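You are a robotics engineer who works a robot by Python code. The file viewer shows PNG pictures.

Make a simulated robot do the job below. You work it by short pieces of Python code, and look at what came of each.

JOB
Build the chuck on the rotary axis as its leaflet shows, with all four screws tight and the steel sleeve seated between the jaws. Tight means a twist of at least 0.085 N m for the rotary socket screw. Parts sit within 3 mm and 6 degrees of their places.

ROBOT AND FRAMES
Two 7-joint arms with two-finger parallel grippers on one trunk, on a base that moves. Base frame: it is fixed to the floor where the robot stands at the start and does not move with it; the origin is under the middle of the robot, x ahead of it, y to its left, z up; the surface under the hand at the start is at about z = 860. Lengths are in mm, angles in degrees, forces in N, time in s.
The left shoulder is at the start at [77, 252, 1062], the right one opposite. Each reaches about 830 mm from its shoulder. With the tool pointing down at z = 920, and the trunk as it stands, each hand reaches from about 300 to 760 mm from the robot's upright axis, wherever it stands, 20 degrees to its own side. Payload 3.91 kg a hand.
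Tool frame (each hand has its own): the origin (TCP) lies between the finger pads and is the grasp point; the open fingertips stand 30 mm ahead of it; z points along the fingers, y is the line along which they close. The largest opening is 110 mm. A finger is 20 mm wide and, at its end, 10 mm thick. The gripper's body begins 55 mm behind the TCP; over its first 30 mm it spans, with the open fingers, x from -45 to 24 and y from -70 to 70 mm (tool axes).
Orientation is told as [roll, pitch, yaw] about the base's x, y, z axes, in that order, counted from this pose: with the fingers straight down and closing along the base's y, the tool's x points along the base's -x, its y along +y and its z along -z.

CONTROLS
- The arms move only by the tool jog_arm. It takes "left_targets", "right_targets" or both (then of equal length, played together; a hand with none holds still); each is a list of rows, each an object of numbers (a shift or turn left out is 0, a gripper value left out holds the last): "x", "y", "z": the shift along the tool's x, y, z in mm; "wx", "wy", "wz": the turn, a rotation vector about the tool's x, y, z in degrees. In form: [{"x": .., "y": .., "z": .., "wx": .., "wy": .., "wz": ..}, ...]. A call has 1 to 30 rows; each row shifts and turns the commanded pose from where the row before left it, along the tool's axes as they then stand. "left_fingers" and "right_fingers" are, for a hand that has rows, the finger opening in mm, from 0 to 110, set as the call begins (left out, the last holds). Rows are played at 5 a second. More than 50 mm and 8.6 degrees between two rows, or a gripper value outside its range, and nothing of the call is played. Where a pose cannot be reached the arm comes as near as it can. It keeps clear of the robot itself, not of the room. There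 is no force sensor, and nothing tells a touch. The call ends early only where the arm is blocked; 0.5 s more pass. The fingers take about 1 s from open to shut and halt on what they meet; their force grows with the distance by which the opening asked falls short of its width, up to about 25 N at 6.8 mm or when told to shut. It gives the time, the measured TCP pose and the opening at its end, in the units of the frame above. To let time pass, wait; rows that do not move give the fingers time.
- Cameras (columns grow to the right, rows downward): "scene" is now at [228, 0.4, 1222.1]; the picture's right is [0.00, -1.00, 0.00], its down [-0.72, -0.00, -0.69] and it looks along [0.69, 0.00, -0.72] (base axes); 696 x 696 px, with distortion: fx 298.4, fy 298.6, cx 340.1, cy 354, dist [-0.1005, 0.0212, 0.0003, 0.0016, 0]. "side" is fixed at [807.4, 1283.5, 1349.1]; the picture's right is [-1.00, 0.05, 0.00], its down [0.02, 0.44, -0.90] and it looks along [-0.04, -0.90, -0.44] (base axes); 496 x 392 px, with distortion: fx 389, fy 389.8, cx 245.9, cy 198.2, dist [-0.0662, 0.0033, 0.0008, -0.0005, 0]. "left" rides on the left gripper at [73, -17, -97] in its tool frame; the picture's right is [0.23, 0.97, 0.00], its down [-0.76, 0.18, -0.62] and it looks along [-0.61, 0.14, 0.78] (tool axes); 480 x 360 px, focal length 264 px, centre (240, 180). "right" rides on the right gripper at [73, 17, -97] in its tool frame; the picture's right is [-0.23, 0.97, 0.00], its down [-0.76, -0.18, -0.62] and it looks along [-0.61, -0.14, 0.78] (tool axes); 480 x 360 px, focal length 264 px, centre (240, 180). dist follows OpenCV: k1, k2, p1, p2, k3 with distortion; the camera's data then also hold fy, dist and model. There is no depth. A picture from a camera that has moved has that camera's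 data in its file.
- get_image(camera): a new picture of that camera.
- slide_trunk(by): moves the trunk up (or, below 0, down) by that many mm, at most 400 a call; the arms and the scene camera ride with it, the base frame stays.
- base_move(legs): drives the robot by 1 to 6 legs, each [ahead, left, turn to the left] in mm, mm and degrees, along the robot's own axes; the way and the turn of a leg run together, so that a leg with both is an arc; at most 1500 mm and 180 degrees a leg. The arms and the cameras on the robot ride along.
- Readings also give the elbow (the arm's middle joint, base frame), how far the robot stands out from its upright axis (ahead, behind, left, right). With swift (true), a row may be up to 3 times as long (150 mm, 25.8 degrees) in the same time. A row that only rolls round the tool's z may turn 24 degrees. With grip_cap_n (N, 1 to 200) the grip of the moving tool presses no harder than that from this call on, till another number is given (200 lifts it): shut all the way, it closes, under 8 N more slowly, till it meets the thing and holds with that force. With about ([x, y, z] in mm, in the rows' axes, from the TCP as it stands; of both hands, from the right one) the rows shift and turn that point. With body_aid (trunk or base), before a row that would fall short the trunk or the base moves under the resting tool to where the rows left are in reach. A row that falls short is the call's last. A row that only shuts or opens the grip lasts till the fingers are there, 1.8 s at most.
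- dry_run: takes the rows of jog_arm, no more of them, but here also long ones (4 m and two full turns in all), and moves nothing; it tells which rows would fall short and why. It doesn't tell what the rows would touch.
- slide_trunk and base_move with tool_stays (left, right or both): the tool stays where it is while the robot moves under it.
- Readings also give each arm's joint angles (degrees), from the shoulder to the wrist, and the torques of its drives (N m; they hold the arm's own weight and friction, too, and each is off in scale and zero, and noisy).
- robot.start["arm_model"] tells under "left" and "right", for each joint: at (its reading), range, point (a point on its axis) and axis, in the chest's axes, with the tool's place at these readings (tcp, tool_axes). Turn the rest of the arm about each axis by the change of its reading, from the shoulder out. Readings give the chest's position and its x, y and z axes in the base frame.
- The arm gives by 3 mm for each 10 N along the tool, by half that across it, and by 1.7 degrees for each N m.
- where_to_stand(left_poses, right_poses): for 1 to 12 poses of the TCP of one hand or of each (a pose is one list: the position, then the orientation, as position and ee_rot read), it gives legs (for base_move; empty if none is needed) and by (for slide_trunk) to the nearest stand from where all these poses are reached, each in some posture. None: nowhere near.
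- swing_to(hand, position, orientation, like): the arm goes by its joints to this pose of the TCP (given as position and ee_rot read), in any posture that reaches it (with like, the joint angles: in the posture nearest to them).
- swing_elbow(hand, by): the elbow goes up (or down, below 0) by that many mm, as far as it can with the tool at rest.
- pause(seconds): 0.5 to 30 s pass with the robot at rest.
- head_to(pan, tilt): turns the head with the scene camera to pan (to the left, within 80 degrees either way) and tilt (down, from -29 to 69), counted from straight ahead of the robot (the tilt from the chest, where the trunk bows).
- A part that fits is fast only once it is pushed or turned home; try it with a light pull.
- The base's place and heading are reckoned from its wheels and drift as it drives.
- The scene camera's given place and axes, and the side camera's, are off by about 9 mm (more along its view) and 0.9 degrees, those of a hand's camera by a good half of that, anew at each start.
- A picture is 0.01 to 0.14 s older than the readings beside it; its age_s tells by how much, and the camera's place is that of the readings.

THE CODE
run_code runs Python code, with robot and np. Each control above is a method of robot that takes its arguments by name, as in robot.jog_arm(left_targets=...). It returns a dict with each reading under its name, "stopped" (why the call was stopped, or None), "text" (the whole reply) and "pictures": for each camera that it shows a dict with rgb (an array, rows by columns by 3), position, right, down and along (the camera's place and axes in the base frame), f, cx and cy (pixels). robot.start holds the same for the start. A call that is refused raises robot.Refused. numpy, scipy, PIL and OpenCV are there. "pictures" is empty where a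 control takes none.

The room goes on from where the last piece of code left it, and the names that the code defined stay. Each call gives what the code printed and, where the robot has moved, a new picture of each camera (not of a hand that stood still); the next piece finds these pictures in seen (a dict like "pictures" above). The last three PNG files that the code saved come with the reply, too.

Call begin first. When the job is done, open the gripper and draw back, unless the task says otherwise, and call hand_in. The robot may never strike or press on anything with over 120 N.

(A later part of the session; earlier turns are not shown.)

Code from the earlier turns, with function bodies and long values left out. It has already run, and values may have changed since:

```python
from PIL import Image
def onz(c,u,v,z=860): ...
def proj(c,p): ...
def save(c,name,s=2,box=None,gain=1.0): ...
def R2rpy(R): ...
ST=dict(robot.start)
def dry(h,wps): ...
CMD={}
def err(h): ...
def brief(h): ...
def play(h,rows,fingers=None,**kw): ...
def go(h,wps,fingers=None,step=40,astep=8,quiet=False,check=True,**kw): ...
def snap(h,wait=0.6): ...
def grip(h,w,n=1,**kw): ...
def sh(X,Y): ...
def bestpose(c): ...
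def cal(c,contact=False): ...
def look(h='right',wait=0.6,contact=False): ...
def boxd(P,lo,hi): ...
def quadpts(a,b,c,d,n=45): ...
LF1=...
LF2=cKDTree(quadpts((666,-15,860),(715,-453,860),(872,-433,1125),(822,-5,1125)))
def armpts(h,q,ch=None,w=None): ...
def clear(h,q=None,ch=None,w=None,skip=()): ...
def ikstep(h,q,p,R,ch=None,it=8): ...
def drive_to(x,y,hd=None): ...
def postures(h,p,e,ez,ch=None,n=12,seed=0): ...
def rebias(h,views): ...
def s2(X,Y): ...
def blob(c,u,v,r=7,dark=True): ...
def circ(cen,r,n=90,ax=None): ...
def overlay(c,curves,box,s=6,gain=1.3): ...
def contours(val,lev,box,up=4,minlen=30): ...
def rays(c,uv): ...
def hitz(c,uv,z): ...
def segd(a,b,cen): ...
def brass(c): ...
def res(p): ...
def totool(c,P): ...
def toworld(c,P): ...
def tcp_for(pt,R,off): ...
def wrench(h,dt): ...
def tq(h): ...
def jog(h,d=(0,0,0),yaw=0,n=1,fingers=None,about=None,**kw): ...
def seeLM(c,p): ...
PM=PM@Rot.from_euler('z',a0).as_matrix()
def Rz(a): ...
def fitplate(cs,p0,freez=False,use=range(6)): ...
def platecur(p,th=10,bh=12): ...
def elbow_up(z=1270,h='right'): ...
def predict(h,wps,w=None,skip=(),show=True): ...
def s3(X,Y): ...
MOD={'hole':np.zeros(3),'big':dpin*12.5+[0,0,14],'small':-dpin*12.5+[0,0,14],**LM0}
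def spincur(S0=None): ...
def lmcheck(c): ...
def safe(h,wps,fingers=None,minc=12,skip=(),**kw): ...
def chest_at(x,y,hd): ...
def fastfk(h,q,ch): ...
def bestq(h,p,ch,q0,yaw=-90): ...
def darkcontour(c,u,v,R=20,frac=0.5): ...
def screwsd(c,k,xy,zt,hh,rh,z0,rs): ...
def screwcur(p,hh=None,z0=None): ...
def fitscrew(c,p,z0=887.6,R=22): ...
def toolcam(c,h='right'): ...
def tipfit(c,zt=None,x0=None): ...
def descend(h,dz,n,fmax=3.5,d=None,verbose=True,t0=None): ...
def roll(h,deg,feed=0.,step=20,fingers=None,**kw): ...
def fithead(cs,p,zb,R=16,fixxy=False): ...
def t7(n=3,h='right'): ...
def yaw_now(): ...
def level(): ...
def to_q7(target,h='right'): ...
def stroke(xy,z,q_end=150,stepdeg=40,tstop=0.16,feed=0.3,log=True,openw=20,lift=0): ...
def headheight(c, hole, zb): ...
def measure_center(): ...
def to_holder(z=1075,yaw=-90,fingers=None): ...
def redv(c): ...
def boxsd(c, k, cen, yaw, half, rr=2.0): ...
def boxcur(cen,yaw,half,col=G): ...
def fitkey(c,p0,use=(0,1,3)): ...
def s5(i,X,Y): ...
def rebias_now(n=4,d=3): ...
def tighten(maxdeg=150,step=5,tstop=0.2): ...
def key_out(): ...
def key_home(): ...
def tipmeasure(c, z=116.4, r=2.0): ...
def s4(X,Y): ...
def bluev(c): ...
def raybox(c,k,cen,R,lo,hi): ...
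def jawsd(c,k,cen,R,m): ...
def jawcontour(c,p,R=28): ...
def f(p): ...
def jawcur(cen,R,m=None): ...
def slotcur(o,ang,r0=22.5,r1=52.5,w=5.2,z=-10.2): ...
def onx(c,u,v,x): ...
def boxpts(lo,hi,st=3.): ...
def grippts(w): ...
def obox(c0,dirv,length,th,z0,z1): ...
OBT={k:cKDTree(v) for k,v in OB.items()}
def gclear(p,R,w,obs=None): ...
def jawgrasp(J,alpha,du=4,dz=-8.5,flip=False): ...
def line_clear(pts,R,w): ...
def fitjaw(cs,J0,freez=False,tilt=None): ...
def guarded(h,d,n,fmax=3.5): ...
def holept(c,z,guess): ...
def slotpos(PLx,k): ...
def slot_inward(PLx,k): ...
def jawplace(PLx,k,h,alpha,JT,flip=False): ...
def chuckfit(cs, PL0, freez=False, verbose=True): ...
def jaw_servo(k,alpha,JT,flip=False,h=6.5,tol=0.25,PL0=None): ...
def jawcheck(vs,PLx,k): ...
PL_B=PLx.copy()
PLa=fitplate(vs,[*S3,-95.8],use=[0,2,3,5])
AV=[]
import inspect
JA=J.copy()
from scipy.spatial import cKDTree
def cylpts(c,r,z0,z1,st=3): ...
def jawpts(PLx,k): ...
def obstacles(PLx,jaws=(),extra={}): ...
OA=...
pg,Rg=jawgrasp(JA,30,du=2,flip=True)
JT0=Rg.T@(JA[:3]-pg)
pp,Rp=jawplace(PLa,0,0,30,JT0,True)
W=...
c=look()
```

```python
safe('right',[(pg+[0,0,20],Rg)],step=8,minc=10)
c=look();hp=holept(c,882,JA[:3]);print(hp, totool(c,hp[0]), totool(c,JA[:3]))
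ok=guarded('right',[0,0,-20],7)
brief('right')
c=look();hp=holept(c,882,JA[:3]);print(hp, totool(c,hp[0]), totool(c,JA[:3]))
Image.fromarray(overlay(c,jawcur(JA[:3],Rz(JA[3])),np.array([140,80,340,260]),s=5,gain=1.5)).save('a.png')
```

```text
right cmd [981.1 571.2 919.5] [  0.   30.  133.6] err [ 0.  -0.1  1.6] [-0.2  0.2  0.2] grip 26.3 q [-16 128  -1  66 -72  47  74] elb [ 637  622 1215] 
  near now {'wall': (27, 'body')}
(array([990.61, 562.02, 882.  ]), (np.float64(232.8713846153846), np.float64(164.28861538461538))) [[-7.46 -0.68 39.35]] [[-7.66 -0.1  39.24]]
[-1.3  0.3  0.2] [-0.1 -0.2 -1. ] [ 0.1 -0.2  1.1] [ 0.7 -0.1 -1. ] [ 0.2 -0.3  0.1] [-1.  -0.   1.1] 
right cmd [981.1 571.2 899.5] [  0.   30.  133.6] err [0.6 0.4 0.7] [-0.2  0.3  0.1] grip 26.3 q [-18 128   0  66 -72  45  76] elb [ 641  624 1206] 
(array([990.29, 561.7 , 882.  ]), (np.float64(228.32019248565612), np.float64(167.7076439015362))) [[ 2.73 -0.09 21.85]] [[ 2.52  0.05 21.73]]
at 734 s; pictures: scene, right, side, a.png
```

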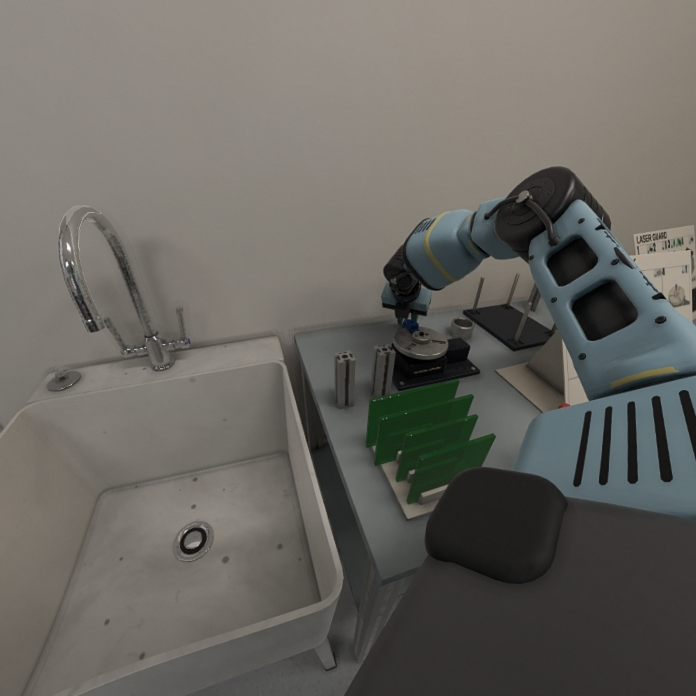

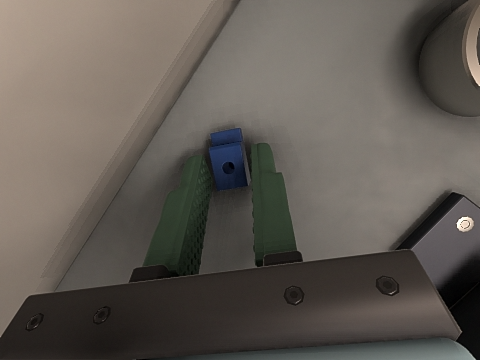

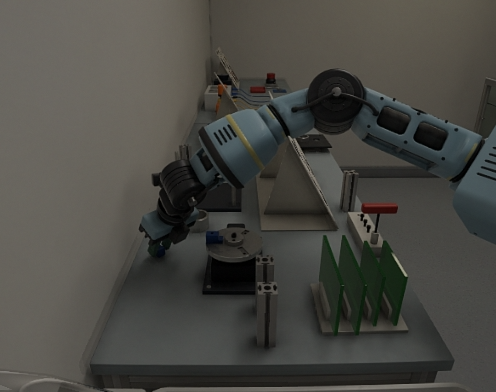

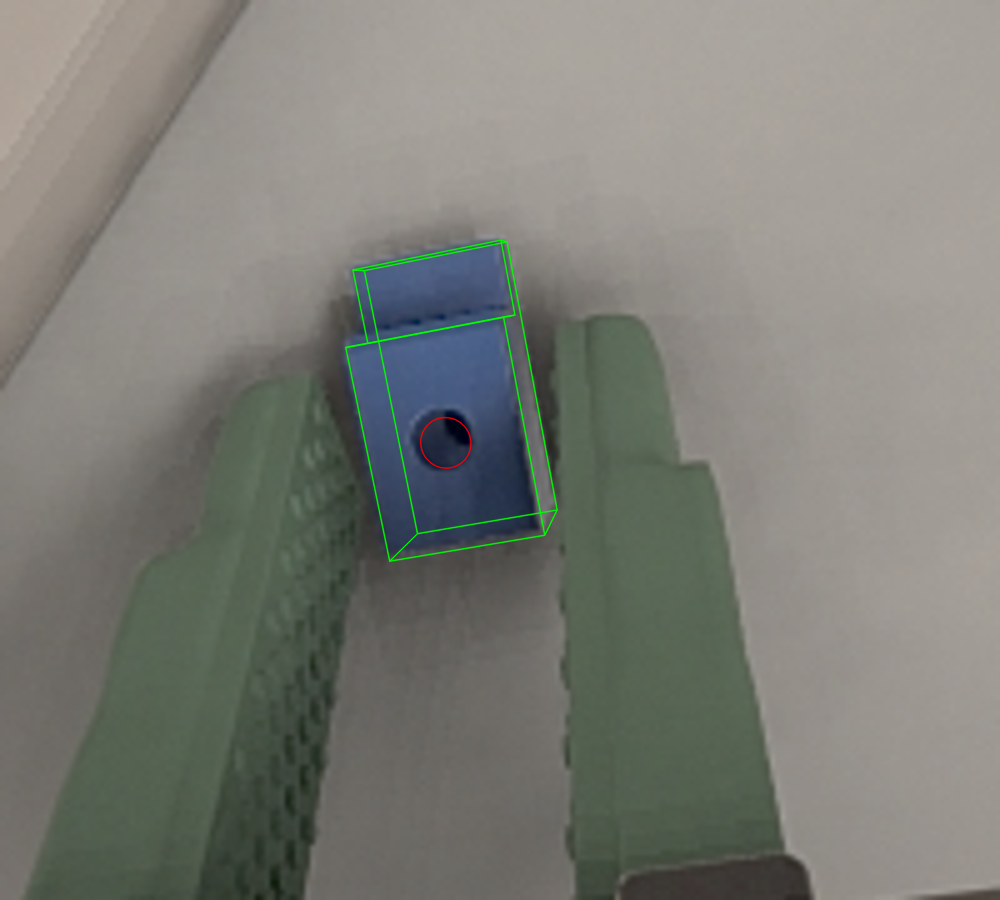

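```python
print(grip('right',21),grip('right',6,n=3))
c=look();hp=holept(c,882,JA[:3]);JT=totool(c,hp[0])[0];print(JT,err('right'))
jog('right',[0,0,12],n=4);jog('right',[-8,8,40],n=4)
c2=look();P2=toworld(c2,JT)[0];hp2=holept(c2,P2[2],P2);print(totool(c2,hp2[0]),ST['right_grip_width'])
b=np.array([170,100,290,220])
Image.fromarray(np.hstack([overlay(cc,jawcur(toworld(cc,JT)[0],cc['R']@Rg.T@Rz(JA[3])),b,s=6,gain=1.5) for cc in(c,c2)])).save('a.png')
```

```text
21.0 17.3
[ 4.17 -1.23 22.71] (array([0.63, 0.5 , 1.12]), array([-0.18,  0.19,  0.2 ]))
[[ 6.27 -0.98 23.92]] 17.3
at 739 s; pictures: scene, right, side, a.png
```

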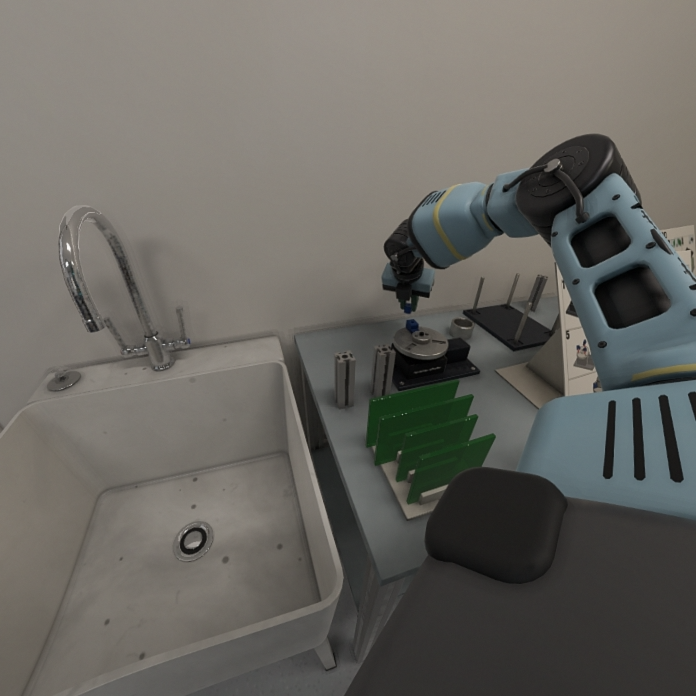

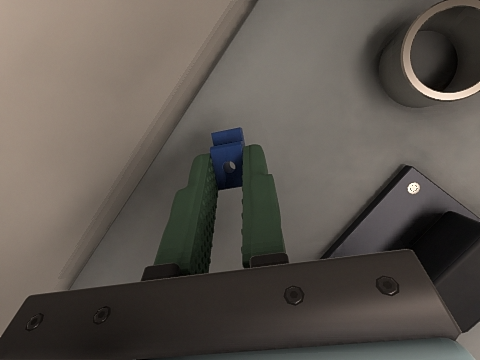

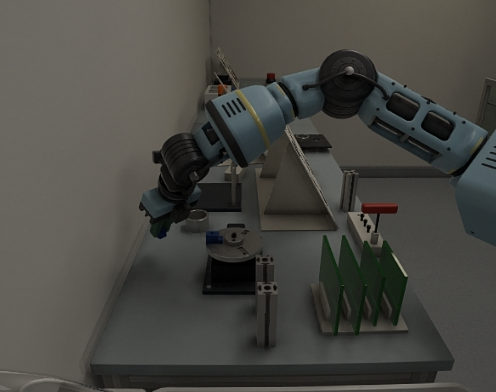

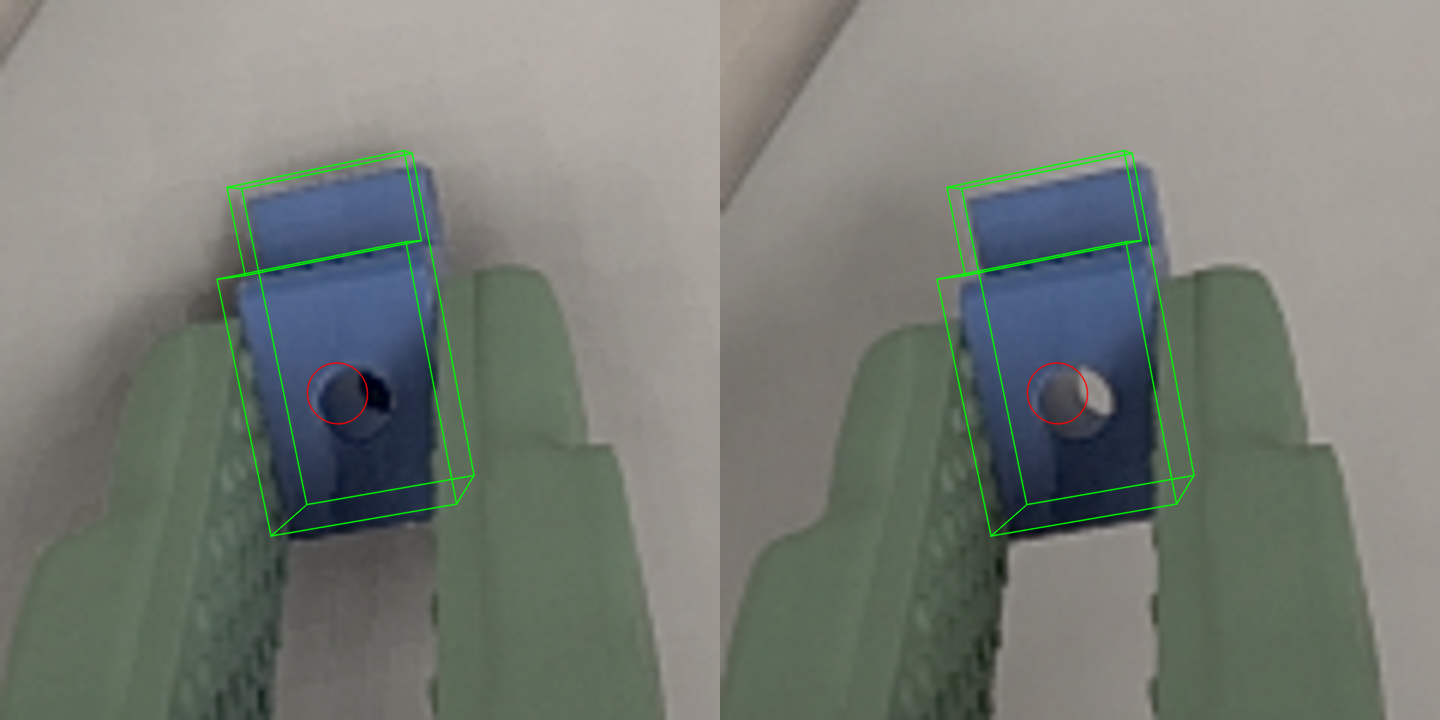

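```python
hp=onz(c,229.3,166.5,882);JT=totool(c,hp)[0];print(JT)
Image.fromarray(np.hstack([overlay(cc,jawcur(toworld(cc,JT)[0],cc['R']@Rg.T@Rz(JA[3])),np.array([195,115,265,200]),s=10,gain=1.8) for cc in(c,c2)])).save('a.png')
```

```text
[ 3.19  0.58 22.15]
at 739 s; pictures: a.png
```

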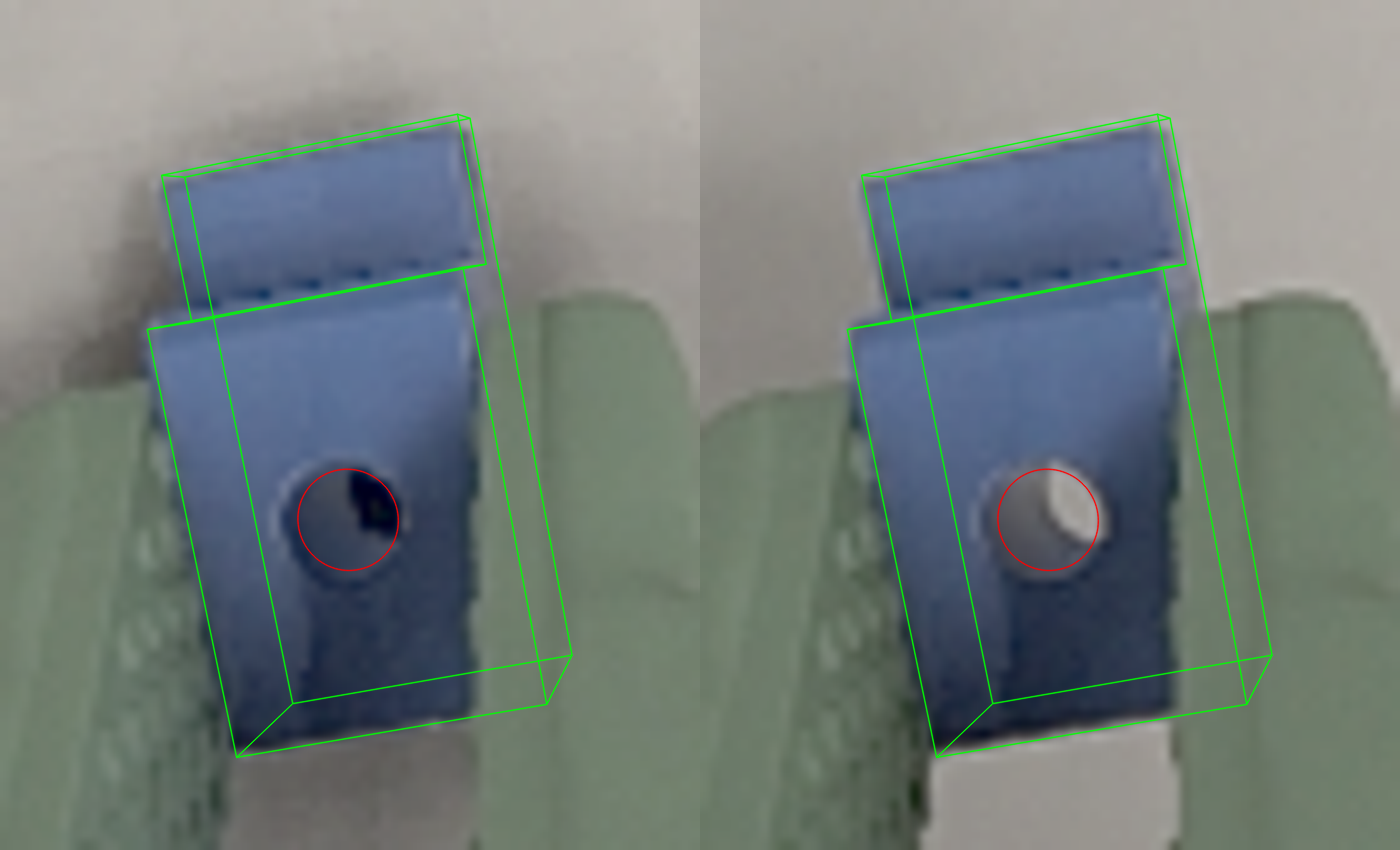

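```python
JT=np.array([3.15,0.4,22.15])
src=inspect.getsource(chuckfit).replace("for j in(3,4,5,0,2):","for j in [j for j in (3,4,5,0,2) if j-3 not in FILLED]:")
exec(src);FILLED={1}
pp,Rp=jawplace(PLa,0,0,30,JT,True)
safe('right',[(CMD['right'][0]+[-10,10,70],Rg),(pp+[20,-10,55],Rp),(pp+[0,0,40],Rp)],step=20)
vs=rebias_now()
PLx=chuckfit(vs,PLa)
c=look()
Image.fromarray(overlay(c,platecur(PLx)+jawcur(toworld(c,JT)[0],c['R']@Rg.T@Rz(JA[3])),np.array([100,0,380,240]),s=4,gain=1.3)).save('a.png')
```

```text
right cmd [ 801.9  689.9 1012.9] [  0.   30.  114.7] err [ 0.3 -1.1  1. ] [-0.2  0.1  0.2] grip 17.3 q [ 17 132  -1 111 -82  76 122] elb [ 554  593 1306] 
bias [ 0.58 -0.67  0.31] [-0.07  0.16  0.17] [-0.07  0.   -0.23]
code41:18: RuntimeWarning: divide by zero encountered in divide
  wt=np.clip((hi-0.25*(hi-lo)-w)/(0.5*(hi-lo)),0,1)*(dd<r*0.9)
code41:18: RuntimeWarning: invalid value encountered in divide
  wt=np.clip((hi-0.25*(hi-lo)-w)/(0.5*(hi-lo)),0,1)*(dd<r*0.9)
chuck [824.98 638.81 948.3 ] [('h5', [0.2, -0.3]), ('h0', [0.2, 0.0]), ('h2', [0.3, 0.1]), ('h5', [-0.5, -0.5]), ('h0', [-0.7, -0.1]), ('h2', [-0.5, -0.1]), ('h5', [0.0, 0.0]), ('h0', [0.0, 0.2]), ('h2', [0.1, 0.4])] 12
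at 746 s; pictures: scene, right, side, a.png
```

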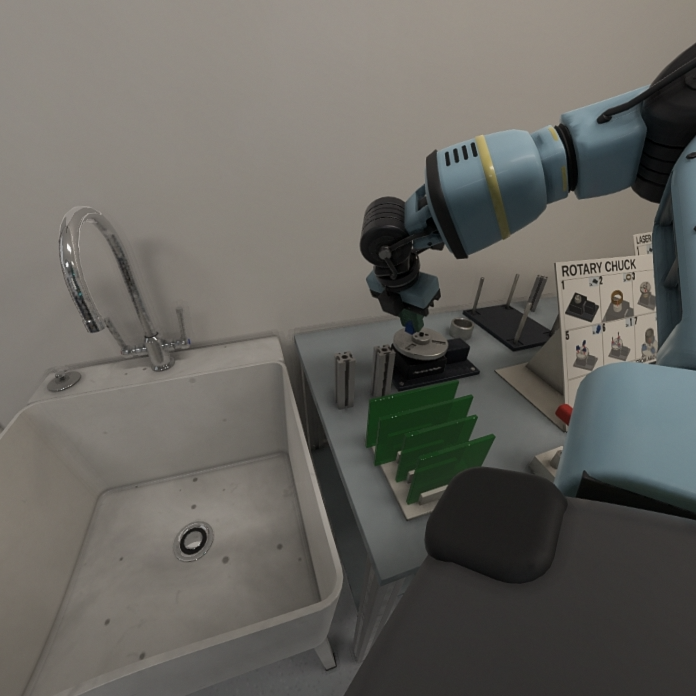

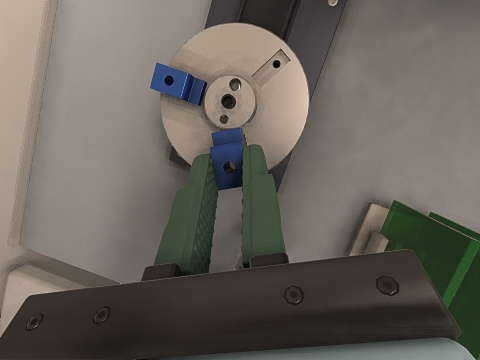

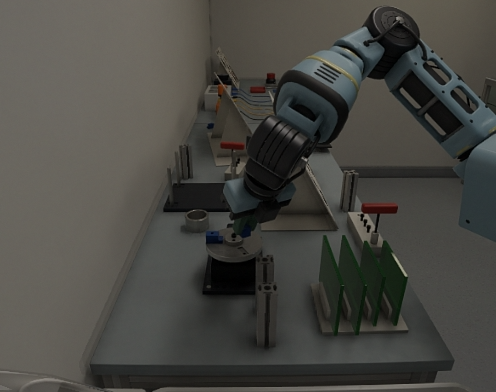

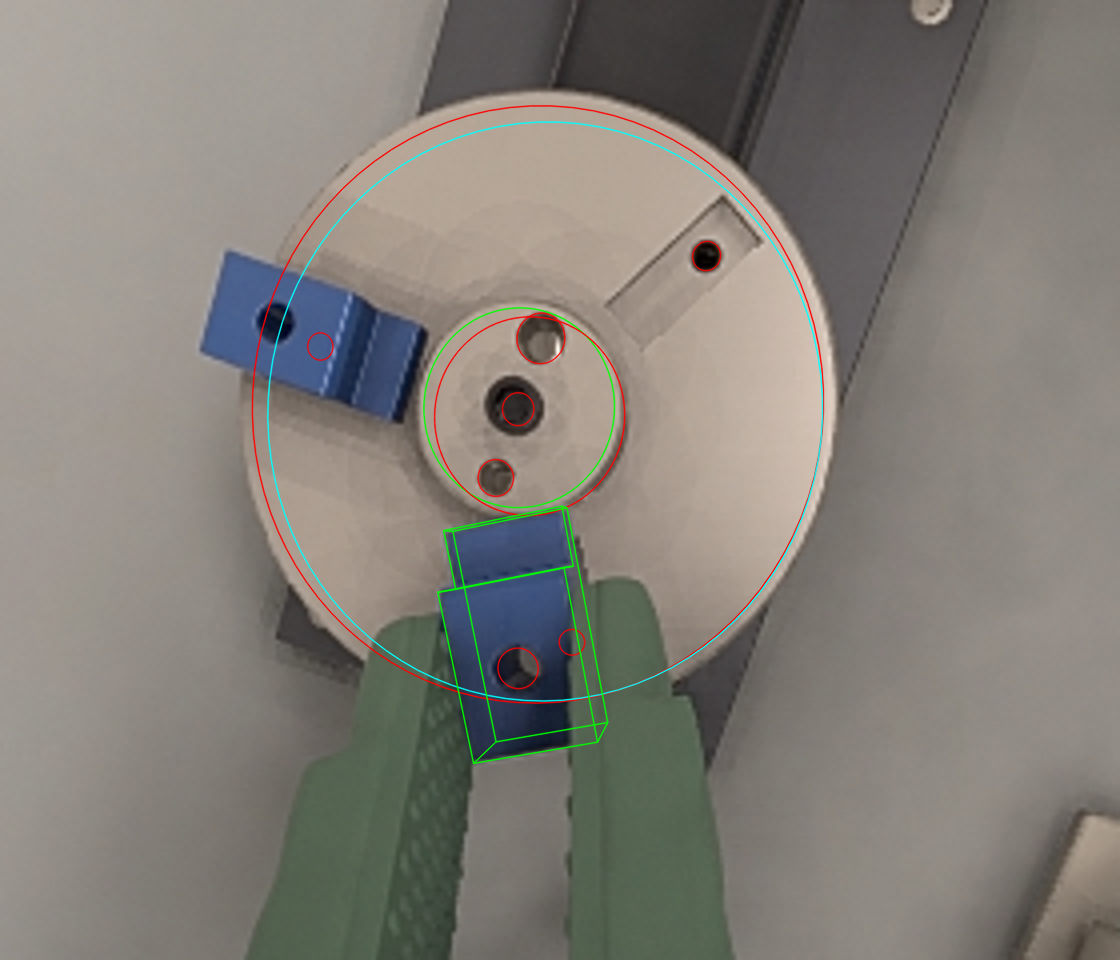

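```python
FILLED={1,0}
c,PLx=jaw_servo(0,30,JT,True,PL0=PLx)
chuckfit([c],PLx);brief('right')
Image.fromarray(overlay(c,platecur(PLx)+jawcur(toworld(c,JT)[0],c['R']@Rg.T@Rz(JA[3])),np.array([100,0,380,240]),s=4,gain=1.3)).save('a.png')
```

```text
off [  0.1    0.54 -27.39] yaw -0.27
off [ -0.26  -0.35 -27.11] yaw -0.27
off [ -0.19  -0.34 -27.39] yaw -0.27
off [ -0.11   0.49 -27.16] yaw -0.07
chuck [824.37 638.94 948.3 ] [('h0', [-0.0, 0.1]), ('h2', [0.0, -0.1])] 2
right cmd [801.3 690.9 979.4] [  0.   30.  114.7] err [ 0.9 -2.   0. ] [-0.2  0.2 -0.1] grip 17.3 q [ 13 131  -2 113 -86  73 126] elb [ 567  586 1294]
at 754 s; pictures: scene, right, side, a.png
```

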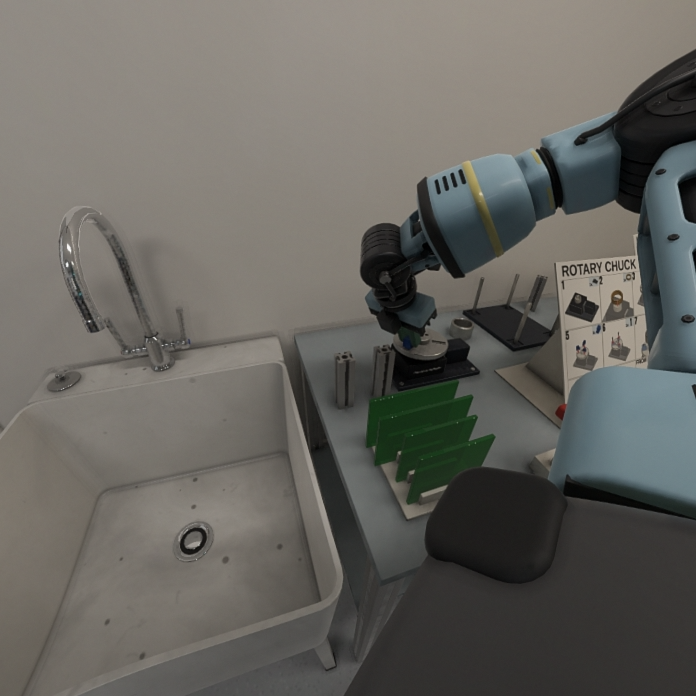

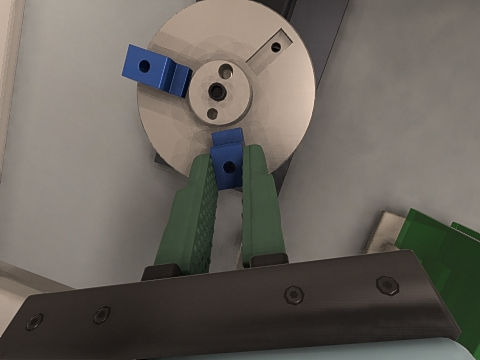

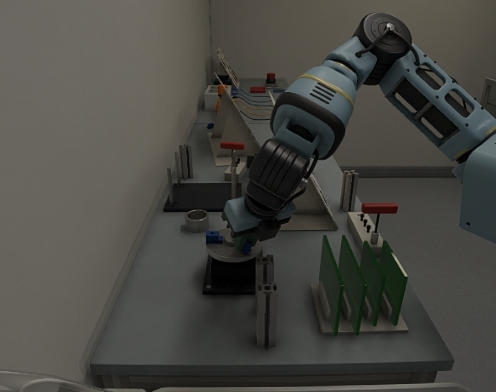

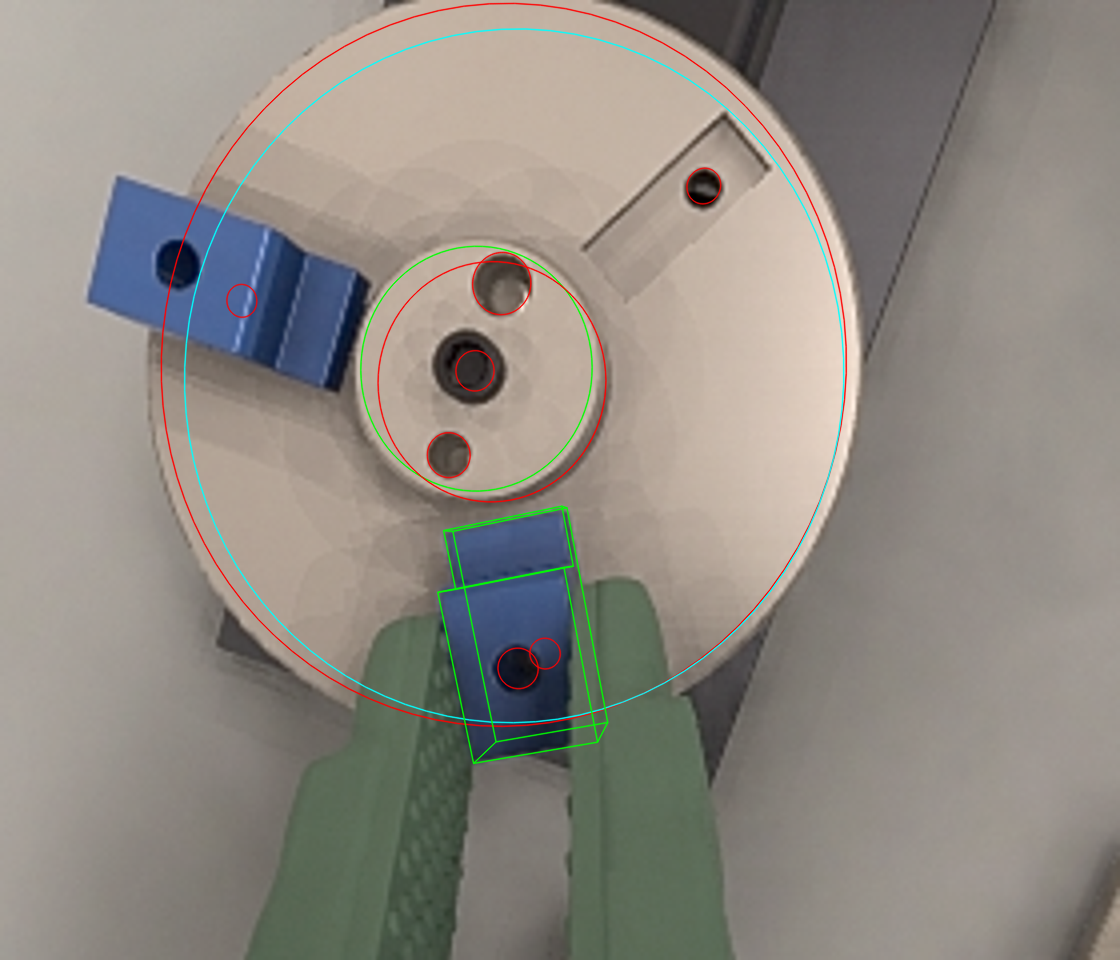

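```python
c=look();PLx=chuckfit([c],PLx);d=slotpos(PLx,0)-toworld(c,JT)[0];print(d)
if np.linalg.norm(d[:2])>0.3: jog('right',[d[0]*0.6,d[1]*0.6,1.5]);jog('right',[0,0,-1.5])
o=descend('right',1,11)
c=look(contact=True);PLy=chuckfit([c],PLx);print(slotpos(PLy,0)-toworld(c,JT)[0])
Image.fromarray(overlay(c,jawcur(toworld(c,JT)[0],c['R']@Rg.T@Rz(JA[3])),np.array([100,0,380,240]),s=4,gain=1.3)).save('a.png')
```

```text
chuck [824.58 639.11 948.3 ] [('h0', [-0.0, -0.0]), ('h2', [0.0, 0.0])] 2
[ -0.01   0.45 -27.31]
z978.4 ez-0.4 F(0.0 0.0 0.0) | z977.4 ez-0.2 F(-0.4 0.1 -0.0) | z976.4 ez-0.1 F(-1.4 0.1 -1.0) | z975.4 ez0.8 F(0.2 1.0 -1.9) | z974.4 ez0.1 F(0.2 0.2 -0.2) | z973.4 ez0.9 F(-0.2 1.2 -2.8) | z972.4 ez1.9 F(0.1 1.9 -5.7) | contact

chuck [824.25 638.81 948.3 ] [('h0', [-0.1, -0.0]), ('h2', [0.1, 0.0])] 2
[  0.74  -0.03 -22.29]
at 759 s; pictures: scene, right, side, a.png
```

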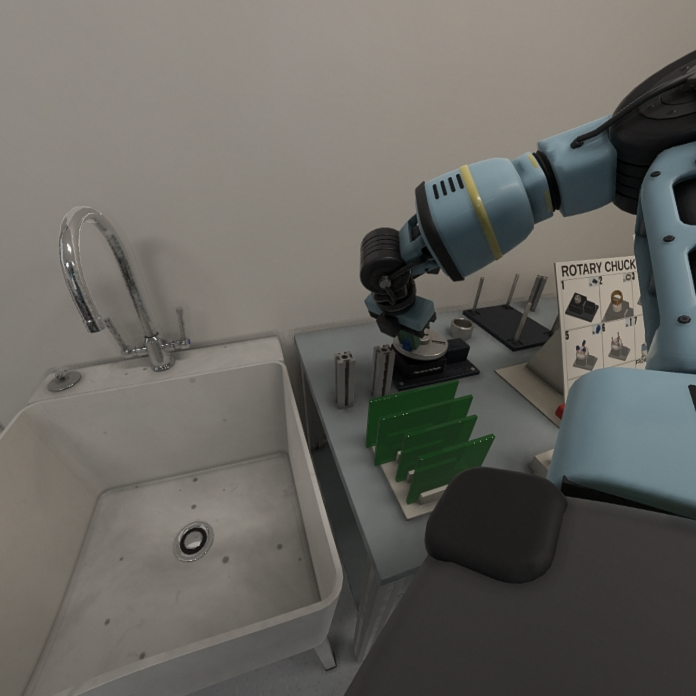

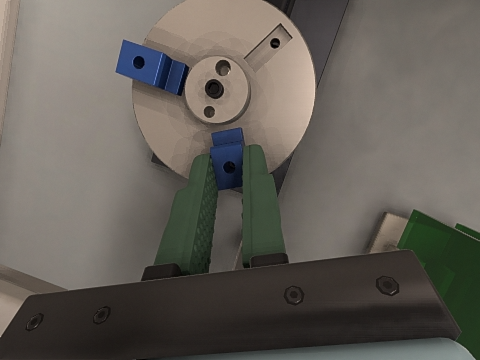

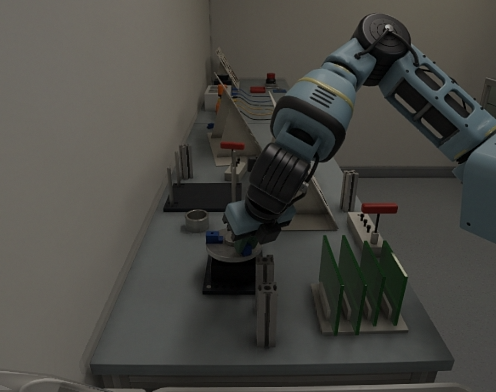

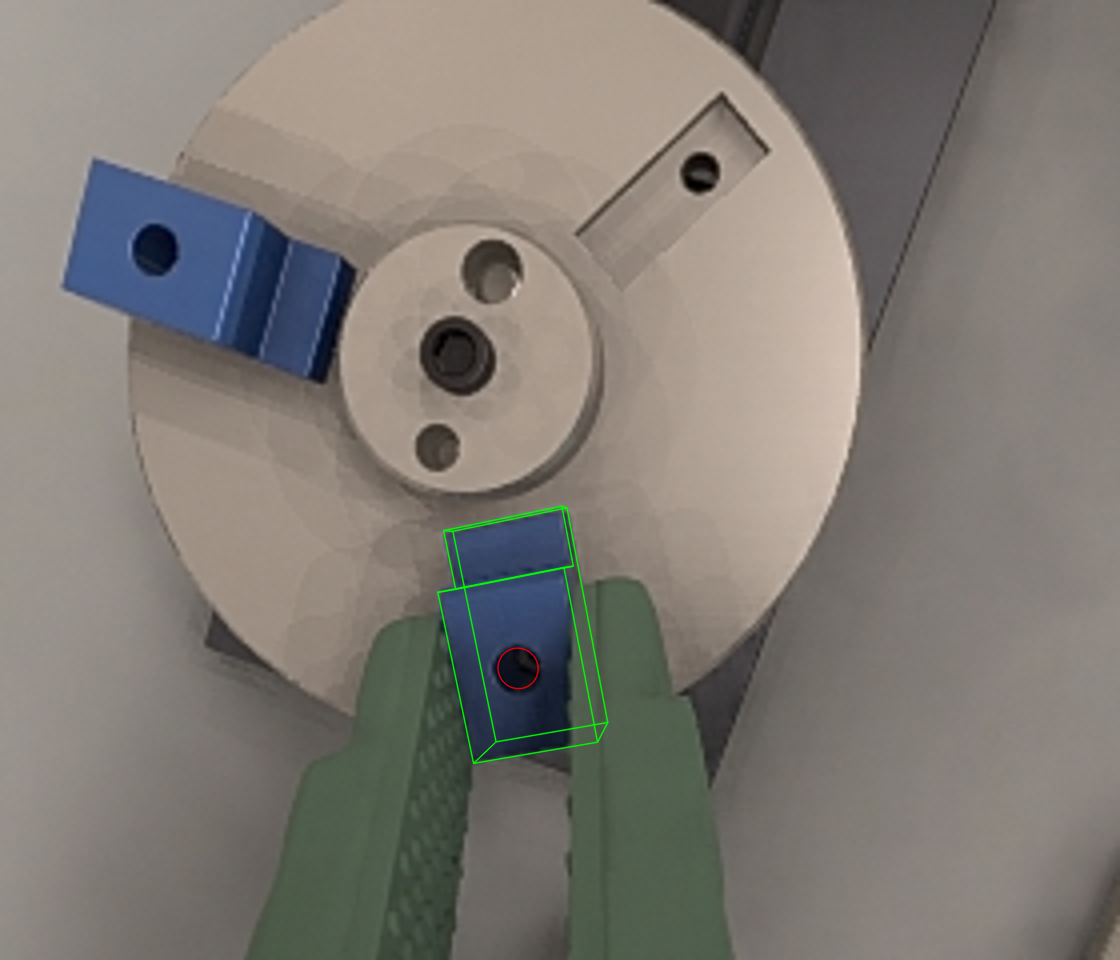

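```python
jog('right',[0,0,1.5]);print(grip('right',21),grip('right',30))
c0=look()
jog('right',[0,0,12],n=4);jog('right',[0,0,25],n=2)
vs=[]
for dd,e in (([0,0,0],None),([-20,-10,15],[0,5,114.7]),([30,-25,10],[0,5,160])):
    if e: safe('right',[(pp+[0,0,45]+dd,e)],fingers=70,step=20,quiet=True)
    vs.append(look())
rebias('right',vs)
FILLED={0,1}
PLx=chuckfit(vs,PLx)
for k in(0,1):
    try: jawcheck(vs,PLx,k)
    except Exception as e: print(e)
ims=[]
for c in vs:
    u,v=proj(c,slotpos(PLx,0)+[0,0,12]);b=np.array([u-50,v-50,u+50,v+50]).astype(int)
    ims.append(overlay(c,jawcur(slotpos(PLx,0)+[0,0,21],Rz(slot_inward(PLx,0))),b,s=6,gain=1.5))
Image.fromarray(np.hstack(ims)).save('a.png')
```

```text
21.0 30.5
bias [-1.65 -0.58 -0.41] [-0.25 -0.3   0.01] [0.06 0.37 0.01]
chuck [824.34 638.56 948.3 ] [('h0', [0.4, 0.1]), ('h2', [0.5, 0.1]), ('h0', [-0.1, 0.3]), ('h2', [0.2, -0.2]), ('h5', [0.3, -0.5]), ('h0', [-0.3, -0.2]), ('h2', [-0.4, -0.9]), ('FR', [0.0, 0.4]), ('BL', [-0.2, 0.4])] 9
jaw 0 hole - slot [-0.62  0.18 22.09] [array([ 0.3, -0.4]), array([-0.1,  0.3]), array([-0.2, -0.1])]
jaw 1 hole - slot [-0.14 -0.02 22.63] [array([ 0.2, -0.2]), array([-0. ,  0.2]), array([-0.2, -0.1])]
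at 768 s; pictures: scene, right, side, a.png
```

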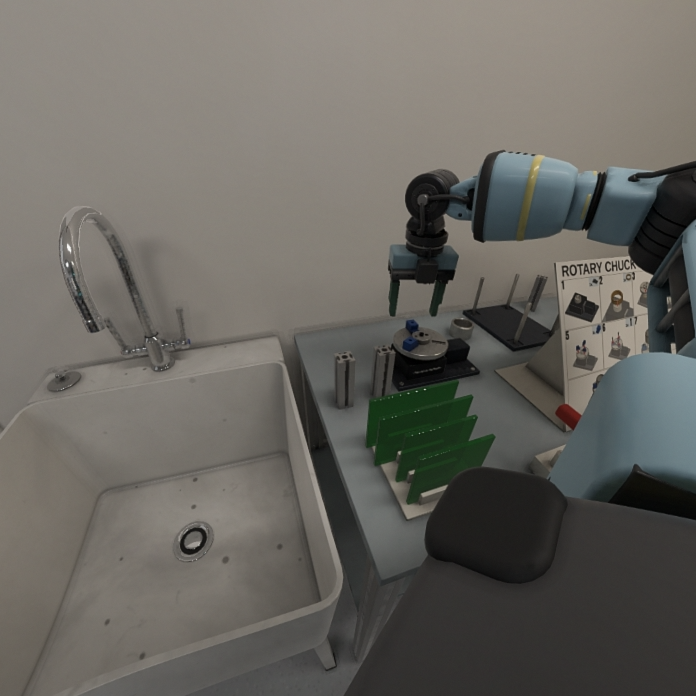

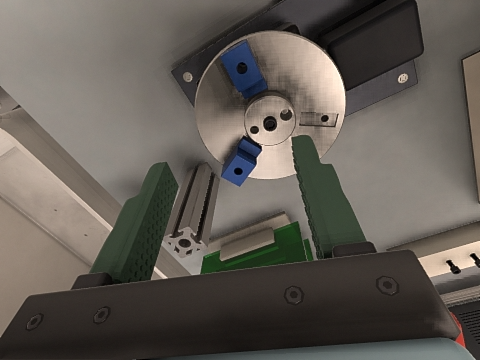

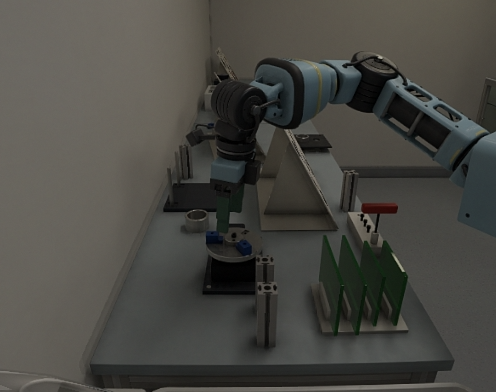

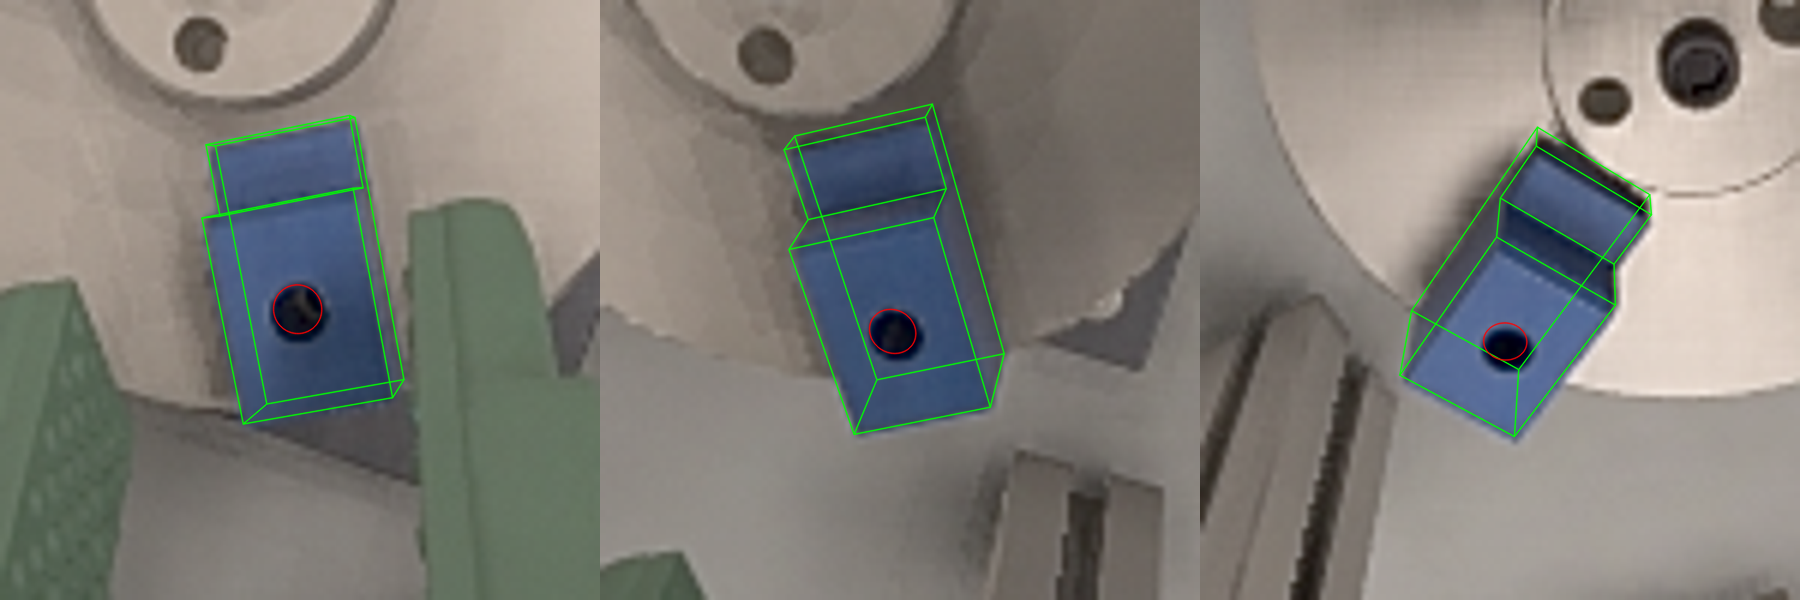

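```python
PLa=PLx.copy()
print({k:v for k,v in ST.items() if k not in('text',)})
save(robot.start['pictures']['scene'],'a.png',s=2,gain=1.3)
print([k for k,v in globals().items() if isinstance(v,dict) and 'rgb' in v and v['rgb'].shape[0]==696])
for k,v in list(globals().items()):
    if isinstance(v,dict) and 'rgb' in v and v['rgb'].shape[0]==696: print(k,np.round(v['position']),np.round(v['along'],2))
print(LF1.data.min(0),LF1.data.max(0),LF2.data.min(0),LF2.data.max(0))
```

```text
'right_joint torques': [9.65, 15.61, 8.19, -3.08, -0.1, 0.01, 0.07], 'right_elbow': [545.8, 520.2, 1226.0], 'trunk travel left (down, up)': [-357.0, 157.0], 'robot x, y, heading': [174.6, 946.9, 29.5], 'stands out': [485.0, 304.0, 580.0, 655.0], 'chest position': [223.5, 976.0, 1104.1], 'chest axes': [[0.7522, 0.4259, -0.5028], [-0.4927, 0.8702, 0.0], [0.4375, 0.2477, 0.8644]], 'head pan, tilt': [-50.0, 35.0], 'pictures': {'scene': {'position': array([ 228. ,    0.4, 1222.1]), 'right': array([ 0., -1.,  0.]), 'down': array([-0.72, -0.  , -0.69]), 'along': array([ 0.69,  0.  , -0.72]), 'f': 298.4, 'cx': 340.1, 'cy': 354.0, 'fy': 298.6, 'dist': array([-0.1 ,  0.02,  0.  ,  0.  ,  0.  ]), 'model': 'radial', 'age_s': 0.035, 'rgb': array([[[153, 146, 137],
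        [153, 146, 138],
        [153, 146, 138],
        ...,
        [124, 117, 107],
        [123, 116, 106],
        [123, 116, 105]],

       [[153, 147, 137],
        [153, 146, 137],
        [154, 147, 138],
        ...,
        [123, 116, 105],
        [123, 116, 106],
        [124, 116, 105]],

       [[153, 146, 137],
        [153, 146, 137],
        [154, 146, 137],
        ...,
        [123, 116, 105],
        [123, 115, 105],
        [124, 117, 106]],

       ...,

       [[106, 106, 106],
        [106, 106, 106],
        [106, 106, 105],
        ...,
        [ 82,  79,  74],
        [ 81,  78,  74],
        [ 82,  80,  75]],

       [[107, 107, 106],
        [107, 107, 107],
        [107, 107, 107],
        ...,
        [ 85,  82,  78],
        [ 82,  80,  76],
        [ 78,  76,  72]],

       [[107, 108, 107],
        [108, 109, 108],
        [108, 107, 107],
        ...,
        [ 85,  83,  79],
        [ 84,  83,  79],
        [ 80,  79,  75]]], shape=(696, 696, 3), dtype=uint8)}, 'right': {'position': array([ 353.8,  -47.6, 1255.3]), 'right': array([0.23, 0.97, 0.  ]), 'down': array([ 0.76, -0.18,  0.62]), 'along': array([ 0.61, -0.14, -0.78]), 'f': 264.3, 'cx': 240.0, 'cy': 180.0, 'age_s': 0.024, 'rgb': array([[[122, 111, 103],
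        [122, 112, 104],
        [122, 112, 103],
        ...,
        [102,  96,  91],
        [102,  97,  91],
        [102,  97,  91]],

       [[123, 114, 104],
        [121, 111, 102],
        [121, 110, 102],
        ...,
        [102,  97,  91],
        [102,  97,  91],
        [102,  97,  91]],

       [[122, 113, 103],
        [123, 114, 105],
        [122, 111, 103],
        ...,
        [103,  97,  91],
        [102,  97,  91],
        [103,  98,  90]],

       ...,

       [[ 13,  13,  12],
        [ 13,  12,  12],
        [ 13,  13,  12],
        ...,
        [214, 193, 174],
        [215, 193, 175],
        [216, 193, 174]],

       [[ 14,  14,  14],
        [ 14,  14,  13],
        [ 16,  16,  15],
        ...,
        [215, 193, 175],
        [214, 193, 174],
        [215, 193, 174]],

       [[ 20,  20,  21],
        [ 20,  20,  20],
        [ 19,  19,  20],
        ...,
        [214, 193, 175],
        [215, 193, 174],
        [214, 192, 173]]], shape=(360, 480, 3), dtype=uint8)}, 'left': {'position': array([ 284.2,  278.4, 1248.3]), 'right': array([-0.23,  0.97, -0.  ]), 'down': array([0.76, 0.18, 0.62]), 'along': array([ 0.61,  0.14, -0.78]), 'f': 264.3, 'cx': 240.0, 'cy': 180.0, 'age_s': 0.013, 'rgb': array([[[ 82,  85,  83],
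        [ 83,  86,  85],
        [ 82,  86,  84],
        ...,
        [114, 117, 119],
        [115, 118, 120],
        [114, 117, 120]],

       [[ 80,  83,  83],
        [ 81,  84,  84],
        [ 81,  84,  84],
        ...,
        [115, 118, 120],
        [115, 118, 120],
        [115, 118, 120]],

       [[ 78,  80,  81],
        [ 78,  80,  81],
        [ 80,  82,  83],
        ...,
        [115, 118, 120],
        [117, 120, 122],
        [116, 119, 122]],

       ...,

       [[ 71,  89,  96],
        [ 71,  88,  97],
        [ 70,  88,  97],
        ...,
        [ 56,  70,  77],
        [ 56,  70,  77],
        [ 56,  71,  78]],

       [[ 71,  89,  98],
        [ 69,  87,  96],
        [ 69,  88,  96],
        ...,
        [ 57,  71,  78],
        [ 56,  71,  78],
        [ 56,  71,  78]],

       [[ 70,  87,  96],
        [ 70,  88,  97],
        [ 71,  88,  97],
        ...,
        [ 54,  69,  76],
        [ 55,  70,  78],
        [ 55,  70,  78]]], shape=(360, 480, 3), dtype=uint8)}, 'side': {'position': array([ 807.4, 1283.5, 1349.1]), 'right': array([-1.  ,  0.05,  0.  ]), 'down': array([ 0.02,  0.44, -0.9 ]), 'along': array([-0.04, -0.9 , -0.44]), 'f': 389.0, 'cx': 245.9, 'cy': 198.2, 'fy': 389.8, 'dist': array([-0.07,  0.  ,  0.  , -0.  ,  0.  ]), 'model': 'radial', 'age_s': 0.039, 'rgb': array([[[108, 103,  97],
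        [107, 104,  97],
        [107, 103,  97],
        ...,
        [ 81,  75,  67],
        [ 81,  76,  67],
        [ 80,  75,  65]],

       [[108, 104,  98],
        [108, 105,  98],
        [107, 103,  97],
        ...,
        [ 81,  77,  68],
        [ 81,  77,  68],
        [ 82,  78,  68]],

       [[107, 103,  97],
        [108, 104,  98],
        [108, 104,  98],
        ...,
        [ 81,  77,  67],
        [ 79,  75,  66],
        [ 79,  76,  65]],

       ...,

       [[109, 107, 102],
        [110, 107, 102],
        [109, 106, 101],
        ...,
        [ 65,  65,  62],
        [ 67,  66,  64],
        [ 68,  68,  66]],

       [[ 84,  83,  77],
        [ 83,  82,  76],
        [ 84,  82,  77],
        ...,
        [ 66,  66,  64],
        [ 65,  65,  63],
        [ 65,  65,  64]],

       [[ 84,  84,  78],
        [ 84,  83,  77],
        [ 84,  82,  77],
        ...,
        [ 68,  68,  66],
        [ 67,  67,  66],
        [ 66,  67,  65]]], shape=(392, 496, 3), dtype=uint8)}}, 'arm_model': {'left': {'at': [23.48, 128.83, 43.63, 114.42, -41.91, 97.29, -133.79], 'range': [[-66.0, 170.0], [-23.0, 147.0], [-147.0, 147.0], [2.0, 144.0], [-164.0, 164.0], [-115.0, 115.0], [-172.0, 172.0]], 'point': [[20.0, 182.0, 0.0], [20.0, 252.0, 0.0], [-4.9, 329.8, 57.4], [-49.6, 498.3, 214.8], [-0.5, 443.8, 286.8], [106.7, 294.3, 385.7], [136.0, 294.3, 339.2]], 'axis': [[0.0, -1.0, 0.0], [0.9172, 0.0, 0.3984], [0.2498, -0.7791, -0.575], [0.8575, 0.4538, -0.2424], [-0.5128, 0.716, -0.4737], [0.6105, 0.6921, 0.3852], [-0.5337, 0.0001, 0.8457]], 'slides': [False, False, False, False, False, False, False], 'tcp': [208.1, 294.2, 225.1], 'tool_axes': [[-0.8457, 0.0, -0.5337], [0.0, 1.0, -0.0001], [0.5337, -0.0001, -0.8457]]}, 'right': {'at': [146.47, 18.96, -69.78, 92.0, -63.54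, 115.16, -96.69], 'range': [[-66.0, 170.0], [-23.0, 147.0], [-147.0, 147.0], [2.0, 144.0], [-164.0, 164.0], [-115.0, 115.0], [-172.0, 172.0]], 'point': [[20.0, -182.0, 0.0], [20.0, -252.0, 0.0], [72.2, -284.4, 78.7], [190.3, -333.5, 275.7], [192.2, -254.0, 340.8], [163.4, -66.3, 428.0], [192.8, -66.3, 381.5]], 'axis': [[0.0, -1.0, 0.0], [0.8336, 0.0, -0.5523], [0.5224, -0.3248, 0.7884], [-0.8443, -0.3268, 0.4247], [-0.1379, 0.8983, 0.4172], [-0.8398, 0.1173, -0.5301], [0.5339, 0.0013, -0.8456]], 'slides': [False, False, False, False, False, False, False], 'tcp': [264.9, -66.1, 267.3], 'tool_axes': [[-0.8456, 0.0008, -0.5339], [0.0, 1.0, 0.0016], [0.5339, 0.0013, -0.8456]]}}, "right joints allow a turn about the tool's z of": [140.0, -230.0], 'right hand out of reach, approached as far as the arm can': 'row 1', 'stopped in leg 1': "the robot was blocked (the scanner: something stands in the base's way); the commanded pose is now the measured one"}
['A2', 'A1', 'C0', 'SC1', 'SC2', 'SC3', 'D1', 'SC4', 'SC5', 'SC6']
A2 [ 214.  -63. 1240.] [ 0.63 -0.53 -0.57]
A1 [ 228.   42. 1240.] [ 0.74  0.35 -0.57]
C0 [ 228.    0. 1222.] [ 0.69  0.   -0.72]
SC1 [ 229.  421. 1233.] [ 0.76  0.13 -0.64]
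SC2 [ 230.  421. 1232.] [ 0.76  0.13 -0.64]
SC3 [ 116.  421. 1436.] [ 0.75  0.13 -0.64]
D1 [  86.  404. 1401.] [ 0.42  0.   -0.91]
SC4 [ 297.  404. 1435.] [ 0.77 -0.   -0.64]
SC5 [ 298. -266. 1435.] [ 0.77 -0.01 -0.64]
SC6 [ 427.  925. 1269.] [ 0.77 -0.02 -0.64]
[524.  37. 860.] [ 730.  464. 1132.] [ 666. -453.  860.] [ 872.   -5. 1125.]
at 768 s; pictures: a.png
```

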